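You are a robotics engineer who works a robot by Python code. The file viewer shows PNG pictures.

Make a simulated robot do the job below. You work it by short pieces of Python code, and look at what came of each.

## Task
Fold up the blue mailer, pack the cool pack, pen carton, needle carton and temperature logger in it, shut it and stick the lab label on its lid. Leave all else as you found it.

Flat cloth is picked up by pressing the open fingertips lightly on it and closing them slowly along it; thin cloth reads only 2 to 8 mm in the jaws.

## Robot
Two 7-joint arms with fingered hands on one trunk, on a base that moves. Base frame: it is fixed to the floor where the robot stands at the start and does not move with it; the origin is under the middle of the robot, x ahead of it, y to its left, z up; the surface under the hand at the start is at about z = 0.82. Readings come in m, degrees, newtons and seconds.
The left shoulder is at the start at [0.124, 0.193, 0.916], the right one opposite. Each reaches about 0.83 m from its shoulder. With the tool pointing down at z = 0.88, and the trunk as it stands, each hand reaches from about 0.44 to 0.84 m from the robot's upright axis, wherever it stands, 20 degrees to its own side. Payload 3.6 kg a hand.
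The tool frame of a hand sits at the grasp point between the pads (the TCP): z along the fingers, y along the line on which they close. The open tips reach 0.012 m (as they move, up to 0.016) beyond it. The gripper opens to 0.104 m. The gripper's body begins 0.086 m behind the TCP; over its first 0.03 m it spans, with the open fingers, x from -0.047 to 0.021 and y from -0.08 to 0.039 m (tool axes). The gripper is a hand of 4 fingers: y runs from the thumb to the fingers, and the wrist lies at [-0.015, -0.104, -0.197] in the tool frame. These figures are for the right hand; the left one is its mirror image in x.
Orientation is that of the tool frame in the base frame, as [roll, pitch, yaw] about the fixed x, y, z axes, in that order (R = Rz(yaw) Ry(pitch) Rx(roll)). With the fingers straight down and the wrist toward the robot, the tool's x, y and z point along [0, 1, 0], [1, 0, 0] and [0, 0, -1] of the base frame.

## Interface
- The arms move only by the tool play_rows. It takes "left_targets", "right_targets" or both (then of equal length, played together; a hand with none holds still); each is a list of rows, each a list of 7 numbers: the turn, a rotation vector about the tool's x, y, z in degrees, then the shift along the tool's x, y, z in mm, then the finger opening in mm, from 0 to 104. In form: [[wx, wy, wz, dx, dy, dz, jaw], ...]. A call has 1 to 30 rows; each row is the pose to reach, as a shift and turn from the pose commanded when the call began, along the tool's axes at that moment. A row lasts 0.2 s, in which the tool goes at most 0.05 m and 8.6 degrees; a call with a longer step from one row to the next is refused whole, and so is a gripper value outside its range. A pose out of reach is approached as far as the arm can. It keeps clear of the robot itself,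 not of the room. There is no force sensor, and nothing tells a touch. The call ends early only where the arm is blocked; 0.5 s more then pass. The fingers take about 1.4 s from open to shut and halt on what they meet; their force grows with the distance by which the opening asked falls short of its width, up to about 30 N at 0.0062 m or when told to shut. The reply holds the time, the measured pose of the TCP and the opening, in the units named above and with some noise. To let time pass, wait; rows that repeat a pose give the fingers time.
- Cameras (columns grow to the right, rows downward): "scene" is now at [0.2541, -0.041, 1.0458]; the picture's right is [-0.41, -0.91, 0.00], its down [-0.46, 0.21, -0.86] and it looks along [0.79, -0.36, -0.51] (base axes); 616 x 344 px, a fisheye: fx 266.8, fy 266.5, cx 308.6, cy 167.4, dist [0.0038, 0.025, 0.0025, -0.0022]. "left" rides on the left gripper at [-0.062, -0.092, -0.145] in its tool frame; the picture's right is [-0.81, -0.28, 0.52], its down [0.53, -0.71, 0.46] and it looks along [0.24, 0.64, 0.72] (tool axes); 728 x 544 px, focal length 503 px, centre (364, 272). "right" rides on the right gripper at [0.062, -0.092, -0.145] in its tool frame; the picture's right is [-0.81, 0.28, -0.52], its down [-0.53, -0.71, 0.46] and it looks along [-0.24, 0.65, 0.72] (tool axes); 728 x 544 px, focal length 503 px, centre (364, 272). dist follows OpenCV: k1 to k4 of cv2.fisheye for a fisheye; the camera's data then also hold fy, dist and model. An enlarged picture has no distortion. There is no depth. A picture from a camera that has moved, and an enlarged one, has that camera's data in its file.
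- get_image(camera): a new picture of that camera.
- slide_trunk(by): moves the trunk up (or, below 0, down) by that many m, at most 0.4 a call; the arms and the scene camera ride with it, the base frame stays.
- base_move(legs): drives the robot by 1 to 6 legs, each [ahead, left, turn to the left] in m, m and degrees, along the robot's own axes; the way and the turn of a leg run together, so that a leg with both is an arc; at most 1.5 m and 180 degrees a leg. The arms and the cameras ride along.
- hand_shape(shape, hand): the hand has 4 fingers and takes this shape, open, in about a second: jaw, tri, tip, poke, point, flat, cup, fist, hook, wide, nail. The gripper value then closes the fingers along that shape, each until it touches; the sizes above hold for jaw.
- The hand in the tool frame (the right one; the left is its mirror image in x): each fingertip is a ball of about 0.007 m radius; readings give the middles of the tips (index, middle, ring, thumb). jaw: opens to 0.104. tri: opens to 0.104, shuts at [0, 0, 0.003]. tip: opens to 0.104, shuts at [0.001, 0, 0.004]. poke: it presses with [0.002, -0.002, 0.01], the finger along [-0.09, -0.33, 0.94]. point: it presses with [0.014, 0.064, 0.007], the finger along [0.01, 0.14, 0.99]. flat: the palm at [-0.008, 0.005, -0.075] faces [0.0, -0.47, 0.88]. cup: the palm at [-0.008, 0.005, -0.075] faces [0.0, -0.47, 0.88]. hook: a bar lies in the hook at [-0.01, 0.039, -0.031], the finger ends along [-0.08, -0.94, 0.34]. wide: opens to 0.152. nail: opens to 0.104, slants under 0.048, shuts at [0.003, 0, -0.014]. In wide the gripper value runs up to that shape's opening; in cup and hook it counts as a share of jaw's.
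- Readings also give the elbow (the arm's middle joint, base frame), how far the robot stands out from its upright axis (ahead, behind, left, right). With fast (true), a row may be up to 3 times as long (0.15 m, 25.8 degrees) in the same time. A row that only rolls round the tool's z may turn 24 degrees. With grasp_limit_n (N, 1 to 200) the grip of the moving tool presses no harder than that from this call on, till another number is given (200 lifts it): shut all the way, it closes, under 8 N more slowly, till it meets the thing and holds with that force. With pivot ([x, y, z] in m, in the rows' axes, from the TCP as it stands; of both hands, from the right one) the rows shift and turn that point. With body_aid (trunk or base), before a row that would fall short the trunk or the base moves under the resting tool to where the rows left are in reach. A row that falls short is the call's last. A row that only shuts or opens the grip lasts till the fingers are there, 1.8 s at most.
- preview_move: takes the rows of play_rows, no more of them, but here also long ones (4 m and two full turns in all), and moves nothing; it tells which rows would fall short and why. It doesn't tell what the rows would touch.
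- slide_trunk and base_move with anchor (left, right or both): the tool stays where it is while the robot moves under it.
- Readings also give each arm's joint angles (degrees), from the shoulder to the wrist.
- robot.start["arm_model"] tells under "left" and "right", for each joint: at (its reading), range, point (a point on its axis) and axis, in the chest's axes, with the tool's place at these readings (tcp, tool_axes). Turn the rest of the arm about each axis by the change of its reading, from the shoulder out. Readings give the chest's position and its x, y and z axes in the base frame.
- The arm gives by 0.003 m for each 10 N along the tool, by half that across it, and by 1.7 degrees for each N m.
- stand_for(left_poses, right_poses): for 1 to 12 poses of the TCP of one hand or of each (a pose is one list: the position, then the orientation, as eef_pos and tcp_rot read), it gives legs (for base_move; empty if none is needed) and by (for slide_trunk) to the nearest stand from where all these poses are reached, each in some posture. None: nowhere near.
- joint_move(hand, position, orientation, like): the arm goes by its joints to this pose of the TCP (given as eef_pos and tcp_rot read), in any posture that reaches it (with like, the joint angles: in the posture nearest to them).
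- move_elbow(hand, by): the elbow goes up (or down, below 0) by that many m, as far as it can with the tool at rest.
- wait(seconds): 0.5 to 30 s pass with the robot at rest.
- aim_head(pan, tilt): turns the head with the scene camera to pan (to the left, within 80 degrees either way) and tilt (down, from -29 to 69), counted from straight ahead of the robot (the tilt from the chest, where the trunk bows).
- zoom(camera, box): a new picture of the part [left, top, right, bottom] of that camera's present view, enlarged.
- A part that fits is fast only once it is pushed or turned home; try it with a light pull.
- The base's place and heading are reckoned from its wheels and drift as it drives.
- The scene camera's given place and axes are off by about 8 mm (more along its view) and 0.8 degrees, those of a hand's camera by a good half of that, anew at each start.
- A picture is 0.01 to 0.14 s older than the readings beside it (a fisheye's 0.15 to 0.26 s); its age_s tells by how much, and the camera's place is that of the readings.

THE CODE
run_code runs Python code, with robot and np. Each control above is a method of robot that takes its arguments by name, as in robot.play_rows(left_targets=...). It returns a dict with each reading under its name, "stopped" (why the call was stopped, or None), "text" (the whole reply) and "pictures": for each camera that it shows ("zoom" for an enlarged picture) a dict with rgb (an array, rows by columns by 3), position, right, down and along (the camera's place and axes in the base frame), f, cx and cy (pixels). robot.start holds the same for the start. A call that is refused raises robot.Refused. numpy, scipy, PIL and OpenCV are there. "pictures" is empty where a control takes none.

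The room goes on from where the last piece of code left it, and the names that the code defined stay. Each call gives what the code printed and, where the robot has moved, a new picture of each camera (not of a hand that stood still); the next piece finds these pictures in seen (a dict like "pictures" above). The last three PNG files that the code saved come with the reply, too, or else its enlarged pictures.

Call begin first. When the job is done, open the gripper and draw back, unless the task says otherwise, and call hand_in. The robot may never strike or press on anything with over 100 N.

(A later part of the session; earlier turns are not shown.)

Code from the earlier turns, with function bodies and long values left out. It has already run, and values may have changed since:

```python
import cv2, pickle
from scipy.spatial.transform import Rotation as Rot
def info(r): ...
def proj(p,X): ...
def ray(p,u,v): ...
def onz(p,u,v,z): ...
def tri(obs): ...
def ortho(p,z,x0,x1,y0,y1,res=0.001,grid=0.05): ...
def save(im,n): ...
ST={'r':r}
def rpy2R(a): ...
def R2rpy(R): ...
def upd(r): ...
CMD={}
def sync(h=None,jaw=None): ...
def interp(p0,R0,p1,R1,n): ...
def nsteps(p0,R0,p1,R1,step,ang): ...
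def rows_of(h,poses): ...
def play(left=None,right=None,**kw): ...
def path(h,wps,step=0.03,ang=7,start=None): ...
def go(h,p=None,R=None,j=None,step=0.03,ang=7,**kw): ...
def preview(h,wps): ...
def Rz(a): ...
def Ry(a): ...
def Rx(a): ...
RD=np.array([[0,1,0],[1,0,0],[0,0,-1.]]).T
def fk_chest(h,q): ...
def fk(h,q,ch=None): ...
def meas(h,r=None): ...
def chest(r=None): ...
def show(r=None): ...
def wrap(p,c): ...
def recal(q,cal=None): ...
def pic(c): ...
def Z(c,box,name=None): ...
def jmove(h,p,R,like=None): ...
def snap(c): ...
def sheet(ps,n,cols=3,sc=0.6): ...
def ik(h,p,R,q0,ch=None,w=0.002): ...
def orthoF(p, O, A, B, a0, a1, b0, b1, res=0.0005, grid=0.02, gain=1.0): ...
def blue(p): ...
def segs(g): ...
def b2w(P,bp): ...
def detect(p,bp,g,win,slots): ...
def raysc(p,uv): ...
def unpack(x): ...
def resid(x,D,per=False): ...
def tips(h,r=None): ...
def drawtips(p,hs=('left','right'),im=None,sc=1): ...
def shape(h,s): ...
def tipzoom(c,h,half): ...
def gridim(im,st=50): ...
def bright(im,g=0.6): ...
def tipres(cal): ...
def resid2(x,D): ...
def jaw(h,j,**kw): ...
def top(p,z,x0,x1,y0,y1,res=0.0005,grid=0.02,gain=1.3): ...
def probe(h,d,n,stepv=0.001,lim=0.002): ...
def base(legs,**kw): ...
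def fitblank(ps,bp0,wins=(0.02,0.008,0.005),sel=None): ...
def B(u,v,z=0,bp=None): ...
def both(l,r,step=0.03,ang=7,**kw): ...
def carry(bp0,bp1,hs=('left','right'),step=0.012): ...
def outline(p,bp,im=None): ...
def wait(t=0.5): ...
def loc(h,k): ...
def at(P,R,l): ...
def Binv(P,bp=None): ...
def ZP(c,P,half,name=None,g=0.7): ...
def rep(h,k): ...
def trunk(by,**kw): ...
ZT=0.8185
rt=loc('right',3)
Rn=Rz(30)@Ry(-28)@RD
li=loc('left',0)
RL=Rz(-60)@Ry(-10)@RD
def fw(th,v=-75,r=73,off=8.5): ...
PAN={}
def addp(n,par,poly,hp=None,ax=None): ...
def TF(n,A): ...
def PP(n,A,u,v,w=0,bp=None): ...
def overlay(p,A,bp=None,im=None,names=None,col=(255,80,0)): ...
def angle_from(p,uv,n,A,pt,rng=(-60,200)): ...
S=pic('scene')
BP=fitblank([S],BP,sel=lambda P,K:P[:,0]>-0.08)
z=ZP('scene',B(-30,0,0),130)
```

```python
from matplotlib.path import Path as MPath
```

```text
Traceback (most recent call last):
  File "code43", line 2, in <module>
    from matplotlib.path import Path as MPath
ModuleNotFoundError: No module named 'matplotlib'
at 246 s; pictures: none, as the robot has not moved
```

```python
def spheres(h,p,R,pts=None,ft=None):
    s=1 if h=='right' else -1; out=[]
    def cap(n,a,b,r,r2=None,k=5):
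        for t in np.linspace(0,1,k): out.append((n,np.array(a)*(1-t)+np.array(b)*t,r if r2 is None else r*(1-t)+r2*t))
    T=lambda x,y,z: p+R@np.array([s*x,y,z])/1000
    cap('wrist',T(-15,-104,-197),T(-15,-75,-158),0.048,0.042,3)
    cap('cam',T(62,-100,-153),T(40,-95,-170),0.026,0.015,3)
    for x in (2,-28): cap('palm',T(x,-45,-128),T(x,28,-86),0.019,0.016,5)
    if pts is not None:
        cap('fore',pts[3],pts[3]*0.4+pts[5]*0.6,0.05,0.065,4); cap('fore',pts[3]*0.3+pts[5]*0.7,pts[5],0.06,0.045,3); cap('upper',pts[1],pts[3],0.065,0.06,5)
    if ft is not None:
        ft=np.array(ft)*1000*[s,1,1]
        for i,x in enumerate((6,-11,-28)):
            m=np.array([x,33,-78.]); t=ft[i]; d=t-m; L=np.linalg.norm(d); L2=min(39,max(28,L*0.55)); a=min((44**2-L2**2+L**2)/(2*L),44); hh=np.sqrt(max(44**2-a*a,0))
            n=np.array([0,d[2],-d[1]]); n/=np.linalg.norm(n); k=m+d/L*a+n*hh
            cap('f%d'%i,T(*m),T(*k),0.009,0.009,4); cap('f%d'%i,T(*k),T(*t),0.009,0.007,5)
        m=np.array([0,-20,-92.]); t=ft[3]; d=t-m; L=np.linalg.norm(d); a=min((48**2-52**2+L**2)/(2*L),48); hh=np.sqrt(max(48**2-a*a,0)); n=-np.array([0,d[2],-d[1]]); n/=np.linalg.norm(n); k=m+d/L*a+n*hh
        cap('th',T(*m),T(*k),0.016,0.013,4); cap('th',T(*k),T(*t),0.011,0.007,6)
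    return out
def pdist(n,A,X,bp=None):
    R,t=TF(n,A); Q=(Binv(X,bp)-t)@R; poly=PAN[n][1][:,:2].astype(np.float32)
    d=np.array([max(0,-cv2.pointPolygonTest(poly,(float(a),float(b)),True)) for a,b,_ in Q])
    return np.hypot(d,Q[:,2])-1.5
def clear(h,p,R,A,ft=None,q0=None,ch=None,thr=15,bp=None,arm=True,pr=True):
    pts=None; q=None
    if arm:
        q,e,a,pts=ik(h,p,R,ST['r'][h+'_joint angles'] if q0 is None else q0,ch)
    sp=spheres(h,p,R,pts,ft); X=np.array([s[1] for s in sp]); r=np.array([s[2] for s in sp])*1000; res={}
    for n in list(PAN)+['table']:
        d=(pdist(n,A,X,bp) if n!='table' else np.hypot(np.maximum(0.3-X[:,0],0),np.maximum(X[:,2]-ZT,0))*1000)-r
        for s_,dd in zip(sp,d):
            k=(s_[0],n); res[k]=min(res.get(k,1e9),dd)
    bad={'%s/%s'%k:int(round(v)) for k,v in res.items() if v<thr}
    if pr: print(('q',q.round(0).astype(int).tolist(),'e %.0f %.1f'%(e*1000,a),'elb',pts[3].round(2).tolist()) if arm else '',bad)
    return bad
c,C=chest(); ch=(c+[0.06,0,0],C)
ftc=[[0.006,0.007,0.004],[-0.011,0.007,0.004],[-0.027,0.008,0],[0,-0.008,0.003]]
ftcL=np.array(ftc)*[-1,1,1]
for yaw,tilt in ((-60,0),(-80,0),(-60,-15),(-40,-15)):
  RL=Rz(yaw)@Ry(-tilt)@RD
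  for pit in (50,65):
    print(yaw,tilt,pit,end=' '); clear('left',B(115,85,15),RL,{'pitch':pit,'K':pit,'F':32},ftcL,ch=ch,thr=25)
print(ST['r']['left_joint angles'])
```

```text
-60 0 50 ('q', [107, 14, -42, 36, 72, -75, -51], 'e 0 0.0', 'elb', [0.19, 0.23, 1.01]) {'f0/base': 24, 'th/base': 23, 'cam/F': 19, 'fore/F': 11, 'f0/K': 1, 'f1/K': 1, 'f2/K': 5, 'th/K': 2, 'f2/lid': 17, 'cam/eFL': 14, 'fore/eFL': -55, 'th/eKL': 23, 'fore/SL': 10, 'fore/PL': 14, 'fore/IL': 15, 'f0/table': 4, 'f1/table': 4, 'f2/table': 8, 'th/table': 5}
-60 0 65 ('q', [107, 14, -42, 36, 72, -75, -51], 'e 0 0.0', 'elb', [0.19, 0.23, 1.01]) {'cam/base': -2, 'f0/base': 24, 'th/base': 23, 'cam/F': -6, 'fore/F': 16, 'f0/K': 1, 'f1/K': 1, 'f2/K': 5, 'th/K': 2, 'f2/lid': 17, 'wrist/eFL': 8, 'cam/eFL': -25, 'fore/eFL': -39, 'th/eKL': 23, 'cam/SL': -9, 'fore/SL': -3, 'fore/PL': 3, 'fore/IL': 4, 'f0/table': 4, 'f1/table': 4, 'f2/table': 8, 'th/table': 5}
-80 0 50 ('q', [115, 6, -39, 11, 76, -81, -82], 'e 10 3.1', 'elb', [0.2, 0.18, 1.05]) {'f0/base': 22, 'fore/F': 0, 'f0/K': 1, 'f1/K': 1, 'f2/K': 5, 'th/K': 2, 'f2/lid': 17, 'fore/eFL': -43, 'th/eKL': 22, 'f0/table': 4, 'f1/table': 4, 'f2/table': 8, 'th/table': 5}
-80 0 65 ('q', [115, 6, -39, 11, 76, -81, -82], 'e 10 3.1', 'elb', [0.2, 0.18, 1.05]) {'f0/base': 22, 'fore/F': 6, 'f0/K': 1, 'f1/K': 1, 'f2/K': 5, 'th/K': 2, 'f2/lid': 17, 'cam/eFL': -4, 'fore/eFL': -46, 'th/eKL': 22, 'cam/SL': 5, 'fore/SL': 9, 'cam/PL': 21, 'fore/PL': 16, 'fore/IL': 18, 'f0/table': 4, 'f1/table': 4, 'f2/table': 8, 'th/table': 5}
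-60 -15 50 ('q', [118, 2, -48, 11, 65, -77, -55], 'e 5 1.7', 'elb', [0.2, 0.16, 1.06]) {'f0/base': 23, 'th/base': 24, 'fore/F': -29, 'f0/K': -1, 'f1/K': -1, 'f2/K': 3, 'th/K': 4, 'f2/lid': 16, 'fore/eFL': -32, 'f2/eKL': 24, 'th/eKL': 24, 'f0/table': 2, 'f1/table': 2, 'f2/table': 6, 'th/table': 7}
-60 -15 65 ('q', [118, 2, -48, 11, 65, -77, -55], 'e 5 1.7', 'elb', [0.2, 0.16, 1.06]) {'cam/base': 17, 'f0/base': 23, 'th/base': 24, 'cam/F': -12, 'fore/F': -35, 'f0/K': -1, 'f1/K': -1, 'f2/K': 3, 'th/K': 4, 'f2/lid': 16, 'cam/eFL': -5, 'fore/eFL': -43, 'f2/eKL': 24, 'th/eKL': 24, 'cam/SL': 21, 'f0/table': 2, 'f1/table': 2, 'f2/table': 6, 'th/table': 7}
-40 -15 50 ('q', [114, 6, -50, 25, 60, -76, -28], 'e 0 0.0', 'elb', [0.2, 0.18, 1.04]) {'th/base': 21, 'fore/F': -32, 'f0/K': -1, 'f1/K': -1, 'f2/K': 3, 'th/K': 4, 'f2/lid': 19, 'fore/eFL': -42, 'f1/eKL': 25, 'f2/eKL': 16, 'f0/table': 2, 'f1/table': 2, 'f2/table': 6, 'th/table': 7}
-40 -15 65 ('q', [114, 6, -50, 25, 60, -76, -28], 'e 0 0.0', 'elb', [0.2, 0.18, 1.04]) {'cam/base': 16, 'fore/base': 21, 'th/base': 21, 'wrist/F': 16, 'cam/F': -14, 'fore/F': -31, 'f0/K': -1, 'f1/K': -1, 'f2/K': 3, 'th/K': 4, 'f2/lid': 19, 'wrist/eFL': 16, 'cam/eFL': 20, 'fore/eFL': -41, 'f1/eKL': 25, 'f2/eKL': 16, 'fore/SL': 19, 'f0/table': 2, 'f1/table': 2, 'f2/table': 6, 'th/table': 7}
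[91.9, 20.2, -40.0, 68.7, 71.6, -68.3, -33.6]
at 246 s; pictures: none, as the robot has not moved
```

```python
go('left',CMD['left'][0]+[0,0,0.06],step=0.02)
go('left',[0.33,0.2,0.98],Rz(-30)@RD)
shape('left','jaw'); jaw('left',0,grasp_limit_n=10)
trunk(0.2)
c,C=chest(); print(c,C[:,0]); show()
for dx in (0.2,0.26):
  ch=(c+[dx,0,0],C)
  for yaw,tilt in ((-60,0),(-80,0),(-60,10),(-40,10),(-80,10)):
    RL=Rz(yaw)@Ry(tilt)@RD
    for pit in (60,):
      print(dx,yaw,tilt,pit,end=' '); clear('left',B(120,85,25),RL,{'pitch':pit,'K':pit,'F':32},None,ch=ch,thr=25)
  for P in (B(-165,-60,10),B(-10,-60,210)):
    clear('right',at(P,Rn,rt),Rn,{},None,ch=ch)
```

```text
None [-0.2461 -0.0242  1.2881] [-0.505, 0.031]
[-0.2461 -0.0242  1.2881] [ 0.9694  0.0058 -0.2452]
left [0.3295 0.2005 1.1785] gap 0.0 jaw err [0. 0. 0.] [0. 0. 0.] elb [0.022 0.341 1.207] q [82.5, 36.1, -31.8, 81.2, 62.7, -91.6, -4.2]
right [ 0.2357 -0.2324  1.1226] gap 0.0526 nail err [0. 0. 0.] [0. 0. 0.] elb [-0.142 -0.513  1.212] q [49.4, 73.9, -35.4, 124.1, 59.1, -35.4, 22.7]
0.2 -60 0 60 ('q', [59, 19, -38, 53, 67, -61, -53], 'e 0 0.0', 'elb', [0.2, 0.25, 1.09]) {'cam/base': 16, 'cam/F': -1, 'fore/F': 21, 'cam/eFL': -11, 'fore/eFL': -34, 'cam/SL': 12}
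0.2 -80 0 60 ('q', [69, 10, -33, 29, 71, -71, -85], 'e 0 0.0', 'elb', [0.24, 0.21, 1.12]) {'fore/F': 15, 'cam/eFL': 15, 'fore/eFL': -25}
0.2 -60 10 60 ('q', [65, 15, -44, 48, 61, -65, -47], 'e 0 0.0', 'elb', [0.22, 0.23, 1.1]) {'cam/F': 2, 'fore/F': 0, 'cam/eFL': 2, 'fore/eFL': -27}
0.2 -40 10 60 ('q', [61, 19, -46, 58, 51, -61, -18], 'e 0 0.0', 'elb', [0.21, 0.25, 1.09]) {'cam/F': -4, 'fore/F': -5, 'cam/eFL': 15, 'fore/eFL': -33}
0.2 -80 10 60 ('q', [71, 9, -41, 30, 65, -71, -76], 'e 0 0.0', 'elb', [0.24, 0.2, 1.13]) {'fore/F': -1, 'cam/eFL': 19, 'fore/eFL': -18}
('q', [-10, 18, -28, 118, -5, -23, 9], 'e 0 0.0', 'elb', [-0.12, -0.3, 1.0]) {}
('q', [45, 34, -47, 125, 14, -58, 36], 'e 0 0.0', 'elb', [0.13, -0.37, 1.06]) {}
0.26 -60 0 60 ('q', [49, 28, -41, 76, 65, -60, -40], 'e 0 0.0', 'elb', [0.21, 0.3, 1.06]) {'cam/base': 16, 'cam/F': -1, 'cam/eFL': -11, 'fore/eFL': -33, 'cam/SL': 12}
0.26 -80 0 60 ('q', [54, 23, -38, 63, 73, -71, -67], 'e 0 0.0', 'elb', [0.24, 0.28, 1.07]) {'cam/eFL': 15, 'fore/eFL': -29}
0.26 -60 10 60 ('q', [55, 26, -47, 73, 59, -67, -33], 'e 0 0.0', 'elb', [0.24, 0.29, 1.08]) {'cam/F': 2, 'fore/F': 13, 'cam/eFL': 2, 'fore/eFL': -30}
0.26 -40 10 60 ('q', [52, 27, -47, 79, 47, -65, -7], 'e 0 0.0', 'elb', [0.22, 0.29, 1.07]) {'cam/F': -4, 'fore/F': 5, 'cam/eFL': 15, 'fore/eFL': -38}
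0.26 -80 10 60 ('q', [59, 22, -46, 64, 67, -73, -59], 'e 0 0.0', 'elb', [0.25, 0.27, 1.09]) {'fore/F': 16, 'cam/eFL': 19, 'fore/eFL': -26}
('q', [-23, 15, -25, 122, -3, -18, -1], 'e 0 0.0', 'elb', [-0.13, -0.29, 1.02]) {}
('q', [37, 36, -47, 136, 8, -64, 39], 'e 0 0.0', 'elb', [0.16, -0.38, 1.05]) {}
at 259 s; pictures: scene, right, left
```

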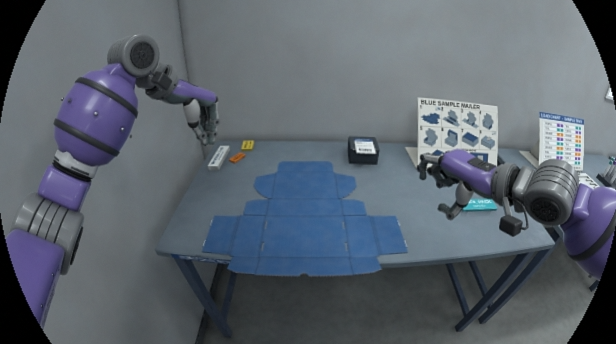

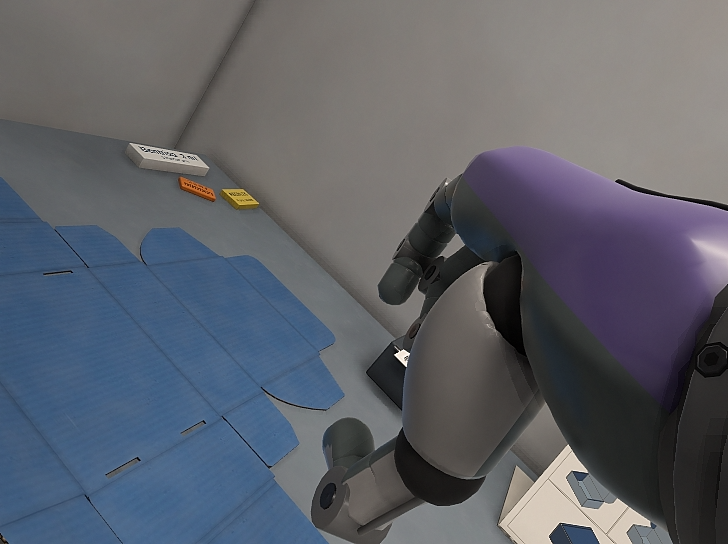

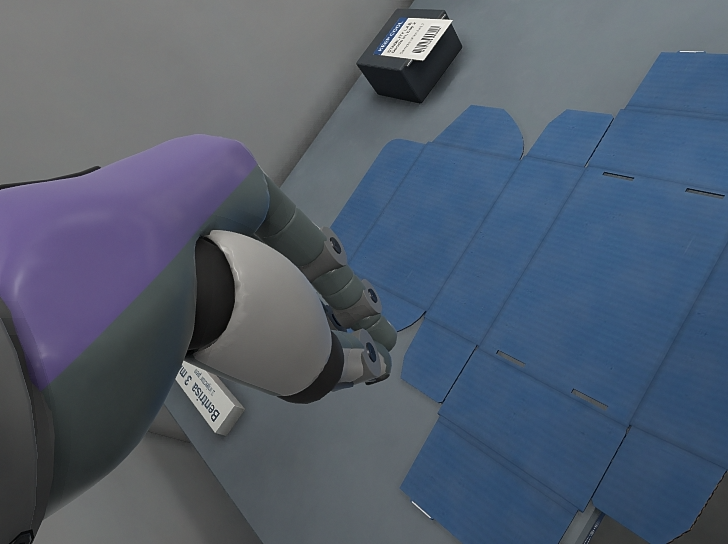

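```python
ftflatL=np.array([[-0.011,0.095,-0.021],[0.011,0.106,-0.0195],[0.032,0.097,-0.023],[-0.042,0.056,-0.047]]); ftflatR=ftflatL*[-1,1,1]
for dx,dy in ((0.22,0),(0.25,0)):
  ch=(c+[dx,dy,0],C)
  for yaw,tilt in ((-70,10),(-85,10),(-70,20),(-85,20)):
    RL=Rz(yaw)@Ry(tilt)@RD
    for pit in (60,70):
      print(dx,yaw,tilt,pit,end=' '); b=clear('left',at(B(128,90,10),RL,ftflatL[1]),RL,{'pitch':pit,'K':pit,'F':32},ftflatL,ch=ch,thr=20,q0=[80,40,-60,60,70,-60,-40],pr=False); print({k:v for k,v in b.items() if not k.endswith(('/K','table'))},ik('left',at(B(128,90,10),RL,ftflatL[1]),RL,[80,40,-60,60,70,-60,-40],ch)[3][3].round(2))
```

```text
0.22 -70 10 60 {'f0/base': 17, 'th/base': -2, 'f2/lid': 15, 'cam/eFL': 10, 'f2/eKL': 14, 'cam/SL': 16, 'th/SL': 1, 'cam/PL': 16, 'cam/IL': 10, 'f2/WL': 19} [0.2  0.34 1.12]
0.22 -70 10 70 {'f0/base': 17, 'th/base': -8, 'f2/lid': 15, 'wrist/eFL': 18, 'cam/eFL': 19, 'fore/eFL': 18, 'f2/eKL': 14, 'cam/SL': 15, 'th/SL': -7, 'cam/PL': 14, 'wrist/IL': 18, 'cam/IL': 9, 'f2/WL': 19} [0.2  0.34 1.12]
0.22 -85 10 60 {'f0/base': 18, 'th/base': 7, 'f2/lid': 12, 'f0/eKL': 17, 'f2/eKL': 18, 'th/SL': 6, 'f2/WL': 19} [0.24 0.28 1.13]
0.22 -85 10 70 {'f0/base': 18, 'th/base': 0, 'f2/lid': 12, 'fore/eFL': 15, 'f0/eKL': 17, 'f2/eKL': 18, 'th/SL': -2, 'cam/IL': 4, 'f2/WL': 19} [0.24 0.28 1.13]
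0.22 -70 20 60 {'f0/base': 18, 'th/base': 4, 'f2/lid': 16, 'cam/eFL': -16, 'fore/eFL': 20, 'f2/eKL': 15, 'th/SL': 9, 'f2/WL': 20} [0.22 0.33 1.14]
0.22 -70 20 70 {'f0/base': 17, 'th/base': -6, 'f2/lid': 16, 'wrist/eFL': 7, 'cam/eFL': -11, 'fore/eFL': 2, 'f2/eKL': 15, 'th/SL': 0, 'f2/WL': 20} [0.22 0.33 1.14]
0.22 -85 20 60 {'f0/base': 19, 'th/base': 10, 'f2/lid': 13, 'f0/eKL': 19, 'f2/eKL': 19, 'th/SL': 10} [0.24 0.29 1.14]
0.22 -85 20 70 {'f0/base': 19, 'th/base': 1, 'f2/lid': 13, 'cam/eFL': 7, 'fore/eFL': 8, 'f0/eKL': 19, 'f2/eKL': 19, 'th/SL': 1} [0.24 0.29 1.14]
0.25 -70 10 60 {'f0/base': 17, 'th/base': -2, 'f2/lid': 15, 'cam/eFL': 10, 'f2/eKL': 14, 'cam/SL': 16, 'th/SL': 1, 'cam/PL': 16, 'cam/IL': 10, 'f2/WL': 19} [0.21 0.36 1.12]
0.25 -70 10 70 {'f0/base': 17, 'th/base': -8, 'f2/lid': 15, 'wrist/eFL': 18, 'cam/eFL': 19, 'f2/eKL': 14, 'cam/SL': 15, 'th/SL': -7, 'cam/PL': 14, 'wrist/IL': 18, 'cam/IL': 9, 'f2/WL': 19} [0.21 0.36 1.12]
0.25 -85 10 60 {'f0/base': 18, 'th/base': 7, 'f2/lid': 12, 'f0/eKL': 17, 'f2/eKL': 18, 'th/SL': 6, 'f2/WL': 19} [0.24 0.32 1.12]
0.25 -85 10 70 {'f0/base': 18, 'th/base': 0, 'f2/lid': 12, 'f0/eKL': 17, 'f2/eKL': 18, 'th/SL': -2, 'cam/IL': 4, 'f2/WL': 19} [0.24 0.32 1.12]
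0.25 -70 20 60 {'f0/base': 18, 'th/base': 4, 'f2/lid': 16, 'cam/eFL': -16, 'f2/eKL': 15, 'th/SL': 9, 'f2/WL': 20} [0.23 0.35 1.14]
0.25 -70 20 70 {'f0/base': 17, 'th/base': -6, 'f2/lid': 16, 'wrist/eFL': 7, 'cam/eFL': -11, 'fore/eFL': 5, 'f2/eKL': 15, 'th/SL': 0, 'f2/WL': 20} [0.23 0.35 1.14]
0.25 -85 20 60 {'f0/base': 19, 'th/base': 10, 'f2/lid': 13, 'f0/eKL': 19, 'f2/eKL': 19, 'th/SL': 10} [0.25 0.32 1.14]
0.25 -85 20 70 {'f0/base': 19, 'th/base': 1, 'f2/lid': 13, 'cam/eFL': 7, 'fore/eFL': 14, 'f0/eKL': 19, 'f2/eKL': 19, 'th/SL': 1} [0.25 0.32 1.14]
at 259 s; pictures: none, as the robot has not moved
```

```python
shape('left','flat')
base([[0.235,0,0]])
upd(robot.aim_head(pan=0,tilt=58)); wait(0.5)
S=pic('scene'); BP=fitblank([S],BP,sel=lambda P,K:P[:,0]>-0.08)
lm=loc('left',1); print(lm)
RL=Rz(-85)@Ry(15)@RD
print(preview('left',[(at(B(132,85,60),RL,lm),RL),(at(B(132,85,8),RL,lm),RL)]))
Rn=Rz(45)@Ry(-25)@RD
A={'F':20}
P=PP('F',A,-152,60,-12)
print(preview('right',[(at(P+[-0.04,-0.02,0.08],Rn,rt),Rn),(at(P,Rn,rt),Rn)]))
clear('right',at(P,Rn,rt),Rn,A,ST['r']['right_fingertips'])
```

```text
robot [-0.0198 -0.0199  0.    ] 0.40000000000000036 None [0.702, 0.26, 0.44, 0.562]
fit [399.81   8.44   1.47] 58 0.2
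[ 0.0112  0.1053 -0.0192]
every row is in reach
left fingertips at the last pose, as now bent (base frame): [[0.513, 0.026, 0.836], [0.535, 0.016, 0.828], [0.557, 0.022, 0.835], [0.486, 0.06, 0.867]]
every row is in reach
right fingertips at the last pose, as now bent (base frame): [[0.302, 0.062, 0.861], [0.268, 0.026, 0.878], [0.272, 0.01, 0.884], [0.252, 0.026, 0.833]]
('q', [6, 16, -52, 112, -11, -34, 17], 'e 0 0.0', 'elb', [-0.01, -0.28, 0.98]) {'th/F': -6}
at 264 s; pictures: scene, right, left
```

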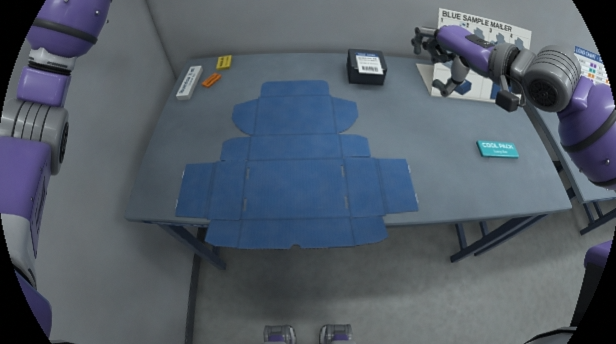

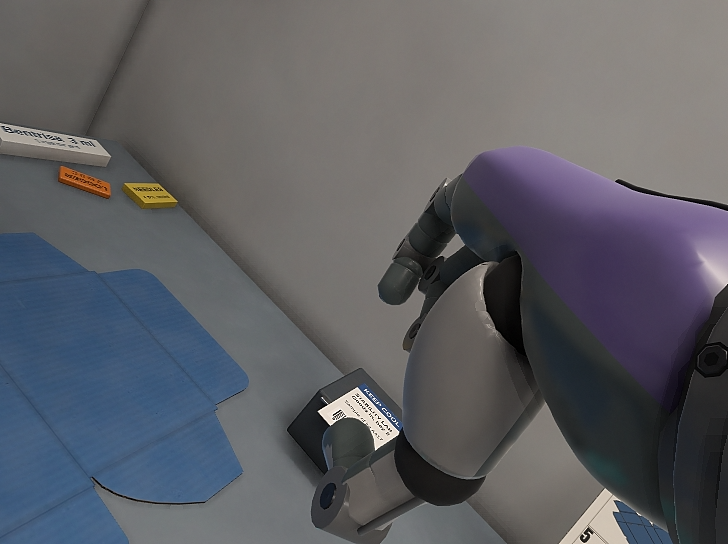

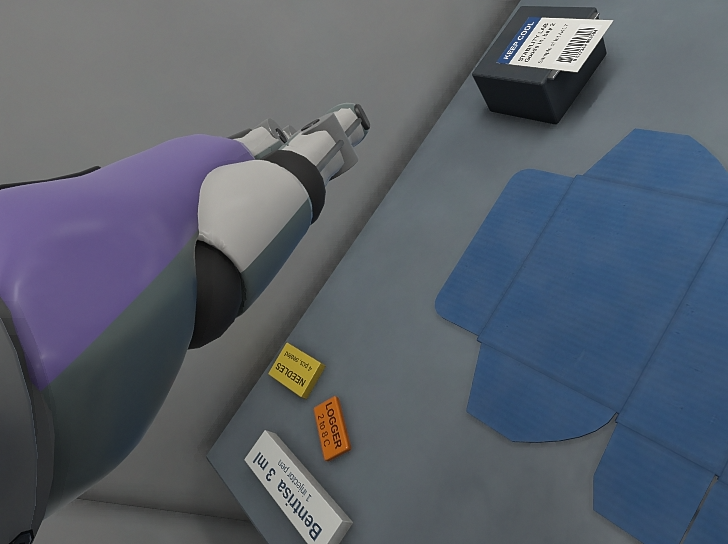

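```python
go('left',at(B(132,85,90),RL,lm),RL)
go('left',at(B(132,85,18),RL,lm),RL,step=0.02)
for zz in (10,6,2,-1):
    go('left',at(B(132,85,zz),RL,lm)); rep('left',1)
go('right',at(B(-150,-60,130),Rn,rt),Rn)
go('right',at(B(-190,35,80),Rn,rt),Rn)
go('right',at(B(-185,35,10),Rn,rt),Rn,step=0.02); show()
go('right',at(PP('F',A,-152,60,-14),Rn,rt),Rn,step=0.01); rep('right',3); wait(0.5)
z=ZP('scene',B(-30,30,0),110); save(overlay(z,A),'z1.png')
```

```text
tip [129.3  86.   12. ] err [-2.9  1.   1.8] [ 0.0112  0.1053 -0.0192]
tip [129.1  82.5  10.2] err [-2.6 -0.3  3. ] [ 0.0102  0.1073 -0.0199]
tip [130.8  82.8   9.7] err [-1.8  0.6  3.9] [ 0.011   0.1075 -0.0219]
tip [128.9  80.6   9.1] err [-2.  -0.   5.3] [ 0.0095  0.1088 -0.0222]
left [0.5065 0.1997 0.8333] gap 0.0961 flat err [-2.6 -2.4  7.1] [-1.8 -0.9  0.1] elb [0.234 0.294 1.104] q [61.8, 25.8, -43.1, 50.2, 70.0, -76.4, -78.7]
right [0.2404 0.0622 0.8322] gap 0.0526 nail err [ 0.7 -1.   0.4] [-0.2 -0.2 -0.2] elb [-0.013 -0.324  0.991] q [6.1, 25.0, -58.3, 116.4, -22.8, -33.3, 32.7]
tip [-154.1   59.1   11.5] err [-2.2  0.2 -0.3] [-0.0005 -0.0342 -0.0115]
at 277 s; pictures: scene, right, left, z1.png
```

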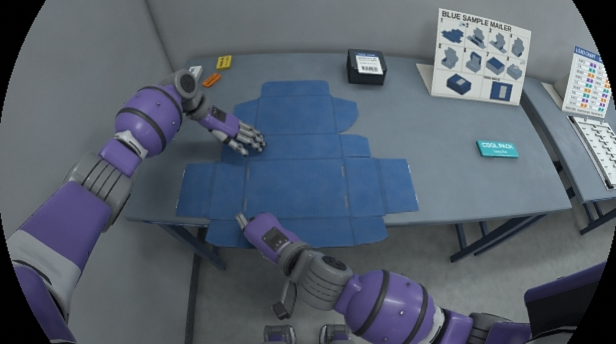

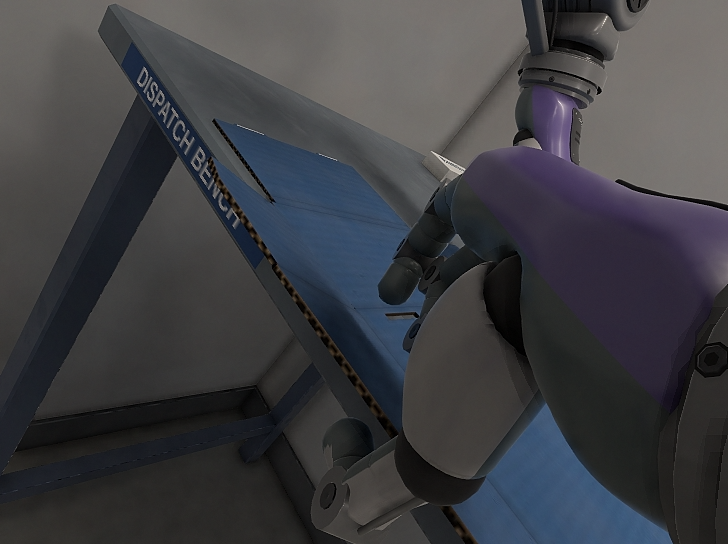

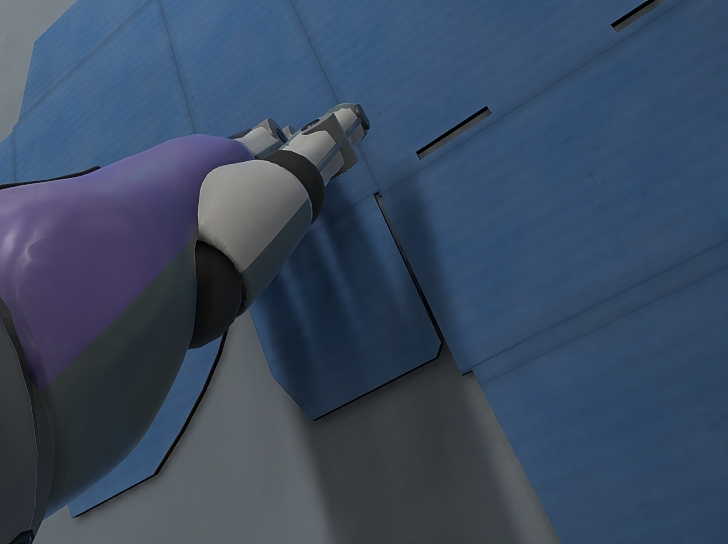

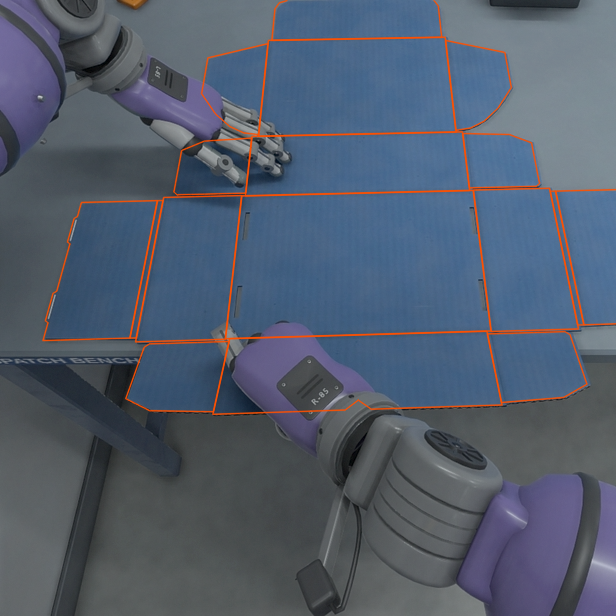

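```python
def AX(ph): return {'pitch':ph,'K':ph,'F':20+11*min(1,ph/35)}
def tp(ph): return at(PP('F',AX(ph),-152,60,-8.5),Rn,rt)
play(right=[(tp(ph),Rn,52) for ph in np.arange(0,30.1,1.5)]); rep('right',3); rep('left',1); wait(0.5)
z=ZP('scene',B(0,30,40),130); save(overlay(z,AX(30)),'z1.png')
```

```text
tip [-108.    61.7  140.9] err [-2.9 -0.3  1.7] [ 0.0036 -0.0339 -0.012 ]
tip [131.   82.8  10.4] err [-1.7 -0.7  8.1] [ 0.0113  0.1067 -0.019 ]
at 282 s; pictures: scene, right, z1.png
```

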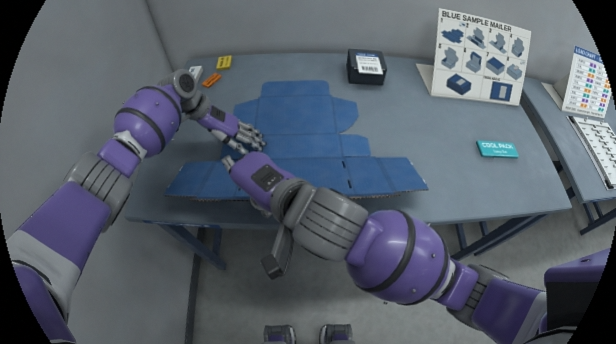

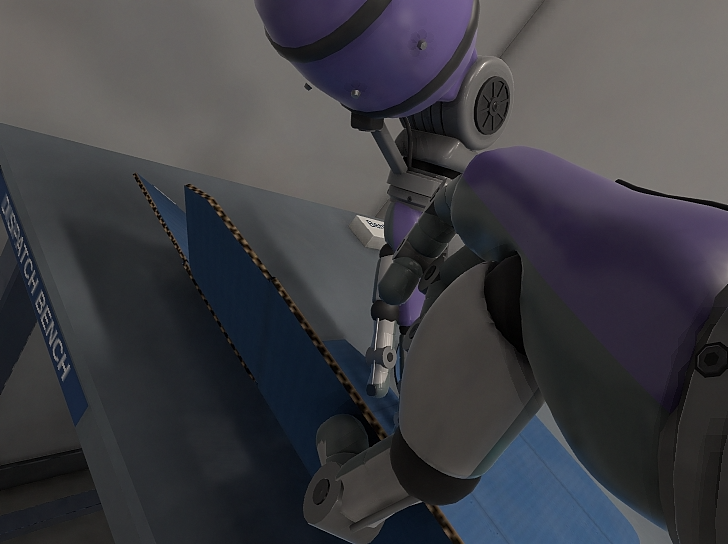

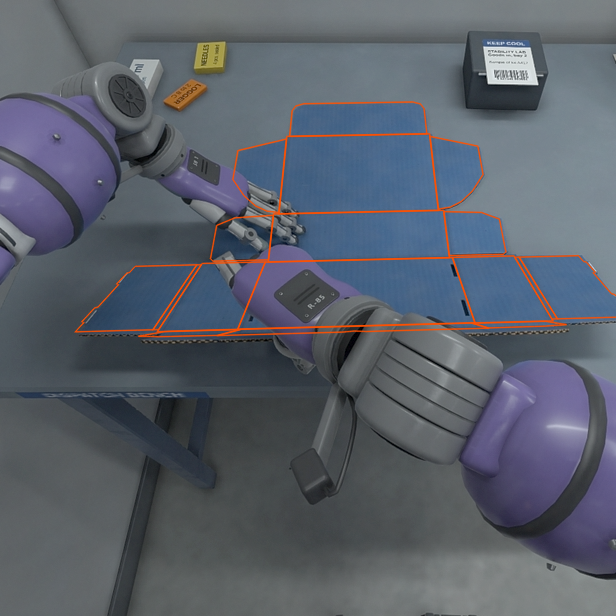

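```python
play(right=[(tp(ph),Rn,52) for ph in np.arange(31.5,66.1,1.5)]); rep('right',3); rep('left',1); wait(0.5)
z=ZP('scene',B(40,30,80),130); save(overlay(z,AX(66)),'z1.png')
L=pic('left'); save(overlay(L,AX(66)),'z2.png')
```

```text
tip [ 12.1  60.5 224.7] err [-1.4  0.3  1.9] [ 0.002  -0.0341 -0.0139]
tip [130.   81.2  10.2] err [-1.6 -2.4  7.1] [ 0.0105  0.1063 -0.0199]
at 288 s; pictures: scene, right, z1.png, z2.png
```

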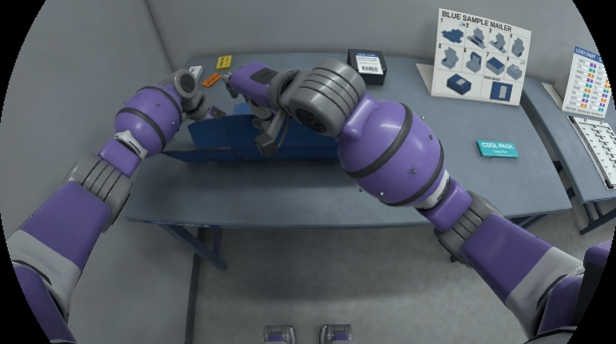

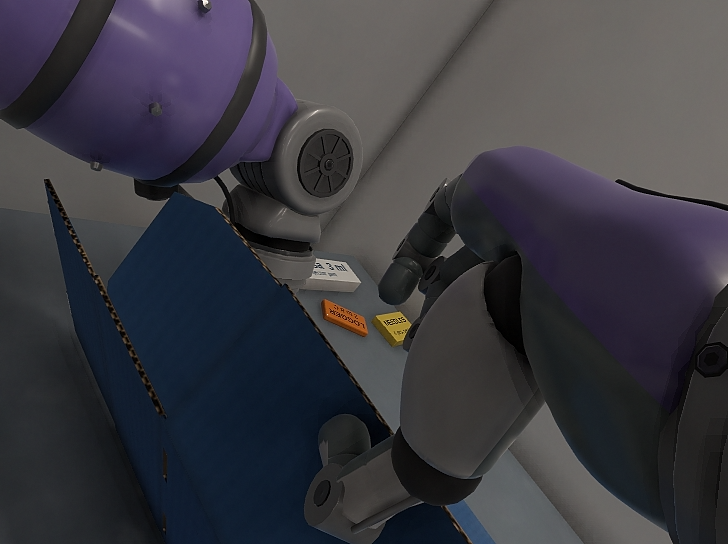

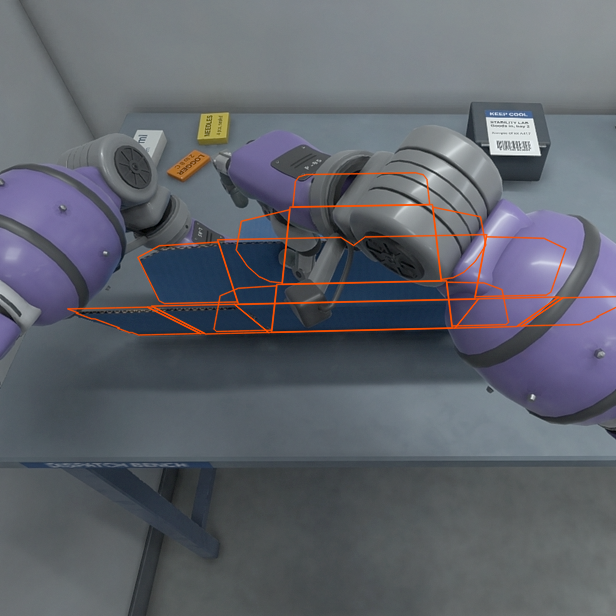

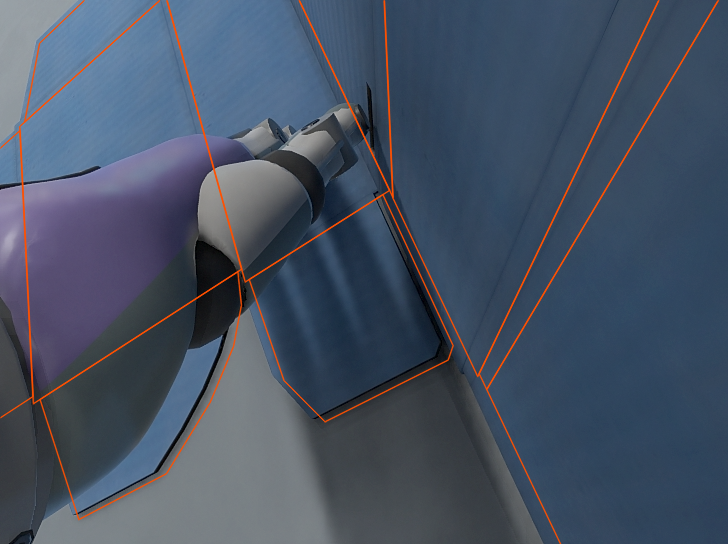

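```python
wait(2)
play(right=[(tp(ph),Rn,52) for ph in np.arange(64,13,-2.5)])
go('right',CMD['right'][0]+[-0.04,-0.02,0],step=0.015); wait(0.7)
z=ZP('scene',B(40,30,60),130); 
Rr=pic('right')
save(overlay(z,{'pitch':30,'K':30,'F':20}),'z1.png'); save(overlay(Rr,{'pitch':30,'K':30,'F':20}),'z2.png')
```

```text
at 297 s; pictures: scene, right, z1.png, z2.png
```

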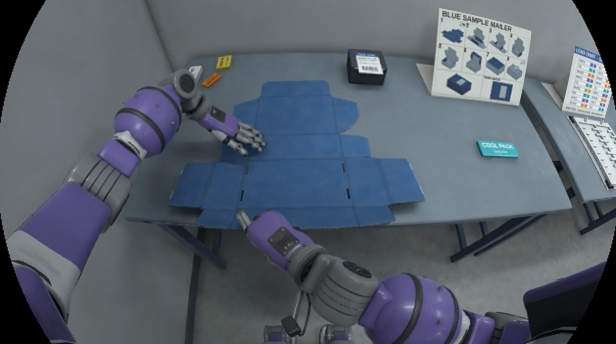

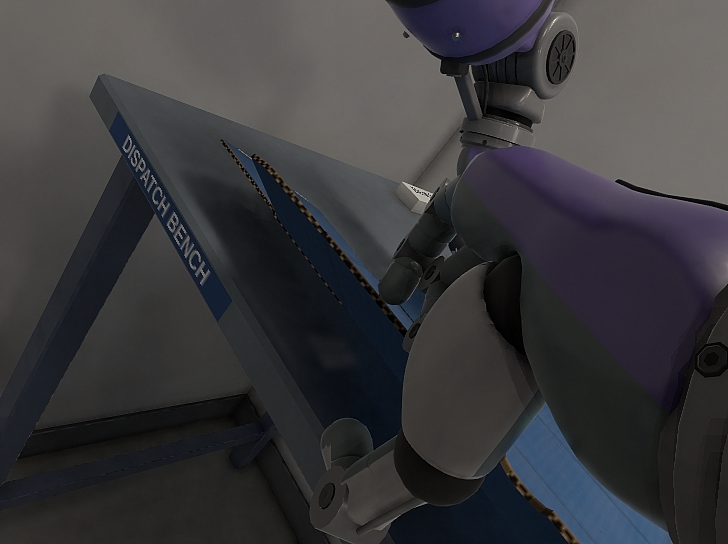

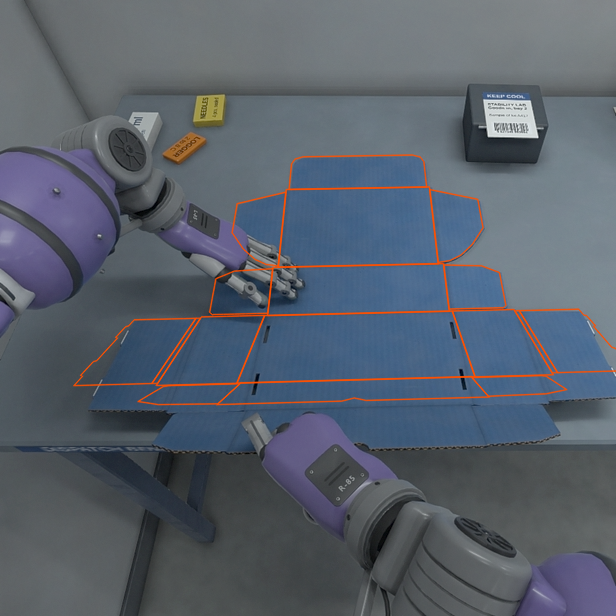

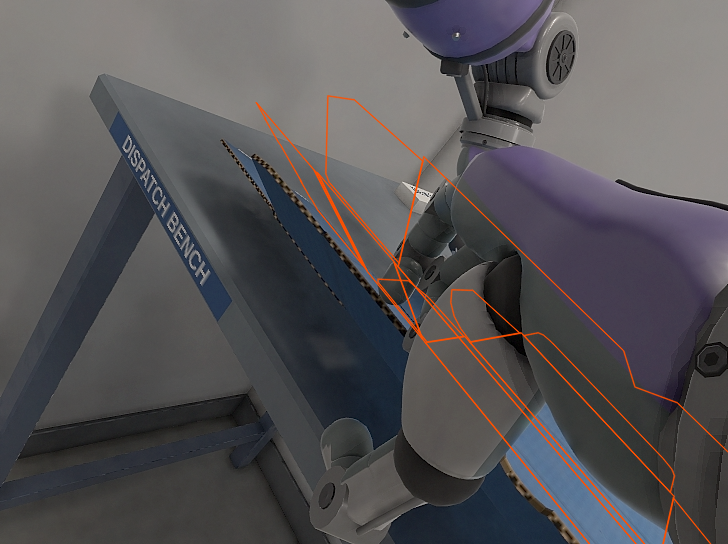

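```python
go('right',CMD['right'][0]+[-0.01,-0.01,0.05],step=0.015)
go('right',CMD['right'][0]+[0.0,-0.22,0.08]); wait(1)
z=ZP('scene',B(40,0,60),140); Rr=pic('right')
save(overlay(z,{'pitch':22,'K':22,'F':20}),'z1.png'); save(overlay(Rr,{'pitch':22,'K':22,'F':20}),'z2.png')
```

```text
at 300 s; pictures: scene, right, z1.png, z2.png
```

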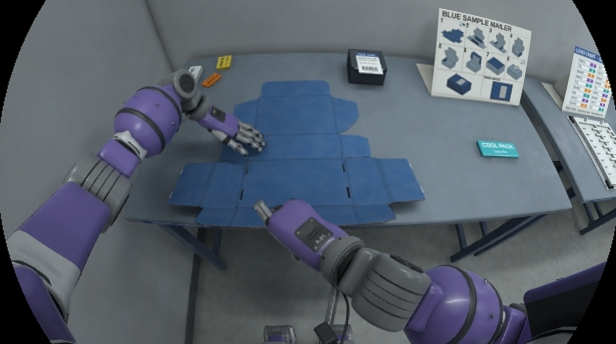

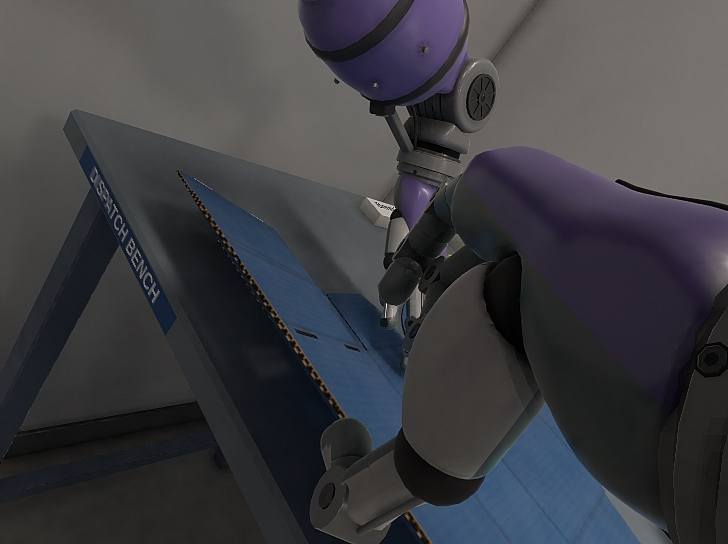

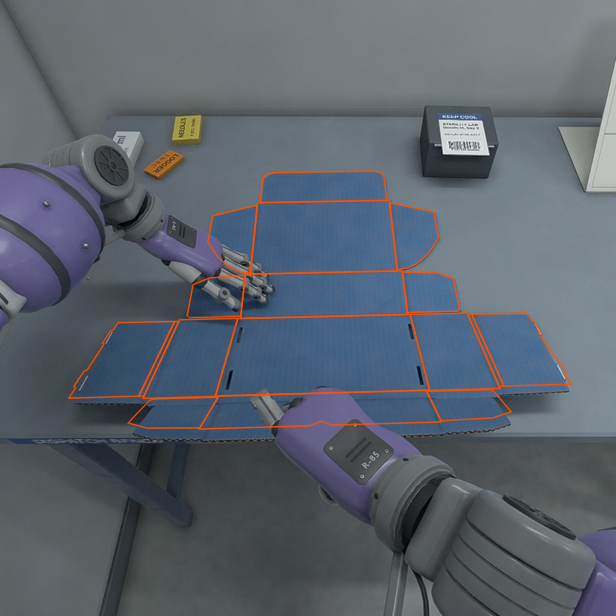

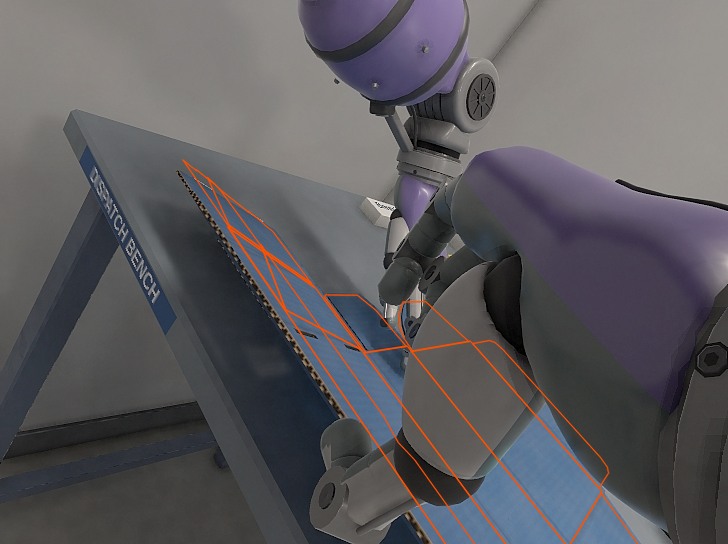

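```python
show(); print(CMD['right'][0])
print(preview('right',[(CMD['right'][0]+[0.03,0,0.05],CMD['right'][1])]))
```

```text
left [0.5079 0.1987 0.8327] gap 0.0961 flat err [-1.2 -3.4  6.5] [-1.8 -0.8  0.2] elb [0.234 0.293 1.107] q [61.8, 26.0, -43.1, 50.7, 70.0, -76.5, -78.4]
right [0.2378 0.026  0.9611] gap 0.0523 nail err [  1.  186.5 -68.8] [-0.1 -0.3 -0.3] elb [ 0.019 -0.367  1.007] q [12.7, 33.3, -58.2, 143.8, -10.2, -56.5, 28.0]
[ 0.2368 -0.1605  1.0299]
right hand would fall short: row 1 (row 1: joint 4 at its end (1 is at the shoulder); short by 0.057 m and 0.0 degrees; no clear posture reaches the last pose from here; it does with the base -0.071 m ahead and 0.071 to the left; it does with the tool turned by [1.0, 14.0, 4.0] degrees about the base axes; with body_aid the robot looks for a place from which the rows are in reach)
right fingertips at the last pose, as now bent (base frame): [[0.288, 0.002, 1.035], [0.254, -0.034, 1.052], [0.258, -0.05, 1.058], [0.239, -0.034, 1.007]]
at 300 s; pictures: scene
```

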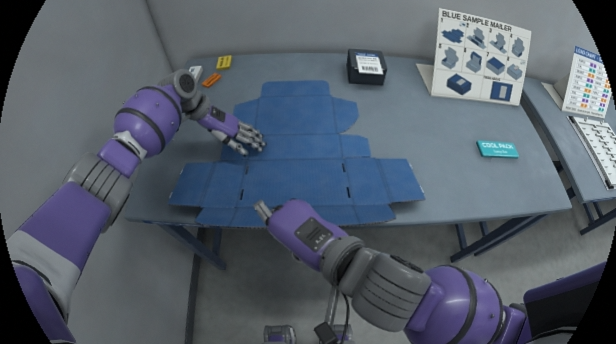

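```python
class Short(Exception): pass
def extra(r):
    keys=('time_s','left_','right_','trunk travel','robot x','stands out','chest ','head pan')
    return [l for l in r['text'].split('\n') if l.strip() and not l.startswith(keys)]
def play(left=None,right=None,**kw):
    d={h:list(v) for h,v in (('left',left),('right',right)) if v}
    n=max(len(v) for v in d.values())
    for h in d: d[h]+= [d[h][-1]]*(n-len(d[h]))
    for i in range(0,n,30):
        a={h+'_targets':rows_of(h,v[i:i+30]) for h,v in d.items()}
        r=upd(robot.play_rows(**a,**kw)); ex_=extra(r); bad=bool(r['stopped'])
        for h,v in d.items():
            p,R,j=v[i:i+30][-1]; CMD[h]=[np.array(p),np.array(R),j]
            pm,Rm=meas(h)
            if np.linalg.norm(pm-p)>0.02 or Rot.from_matrix(Rm@R.T).magnitude()>0.12: bad=True
        if ex_: print('NOTE',ex_)
        if any('short' in l for l in ex_): bad=True
        if bad:
            for h in d: sync(h)
            raise Short(str(r['stopped'])+str(ex_))
    return True
sync('right')
go('right',[0.33,-0.02,1.0]); go('right',[0.38,-0.25,1.0],Rz(30)@RD); wait(0.5)
z=ZP('scene',B(40,0,60),140); save(overlay(z,{'pitch':20,'K':20,'F':17}),'z1.png')
go('left',CMD['left'][0]+[0,0,0.012],step=0.004)
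go('left',CMD['left'][0]+[0,0.16,0.10],step=0.03); wait(1)
z=ZP('scene',B(40,0,60),140); save(overlay(z,{'pitch':20,'K':20,'F':17}),'z2.png'); show()
```

```text
NOTE ["right joints allow a turn about the tool's z of: [60.0, -300.0]"]
NOTE ["right joints allow a turn about the tool's z of: [70.0, -200.0]"]
NOTE ["left joints allow a turn about the tool's z of: [20.0, -190.0]"]
NOTE ["left joints allow a turn about the tool's z of: [10.0, -220.0]"]
left [0.5063 0.363  0.9414] gap 0.0961 flat err [-2.8  0.9  3.2] [-0.1 -0.2  0.2] elb [0.236 0.352 1.168] q [72.1, 39.0, -38.1, 44.2, 73.9, -92.0, -91.4]
right [ 0.3798 -0.2477  0.9964] gap 0.0523 nail err [-0.2  2.3 -3.6] [0.2 0.1 0.4] elb [ 0.082 -0.507  1.193] q [39.1, 72.2, -36.1, 127.7, 59.4, -56.7, 20.1]
at 308 s; pictures: scene, right, left, z1.png, z2.png
```

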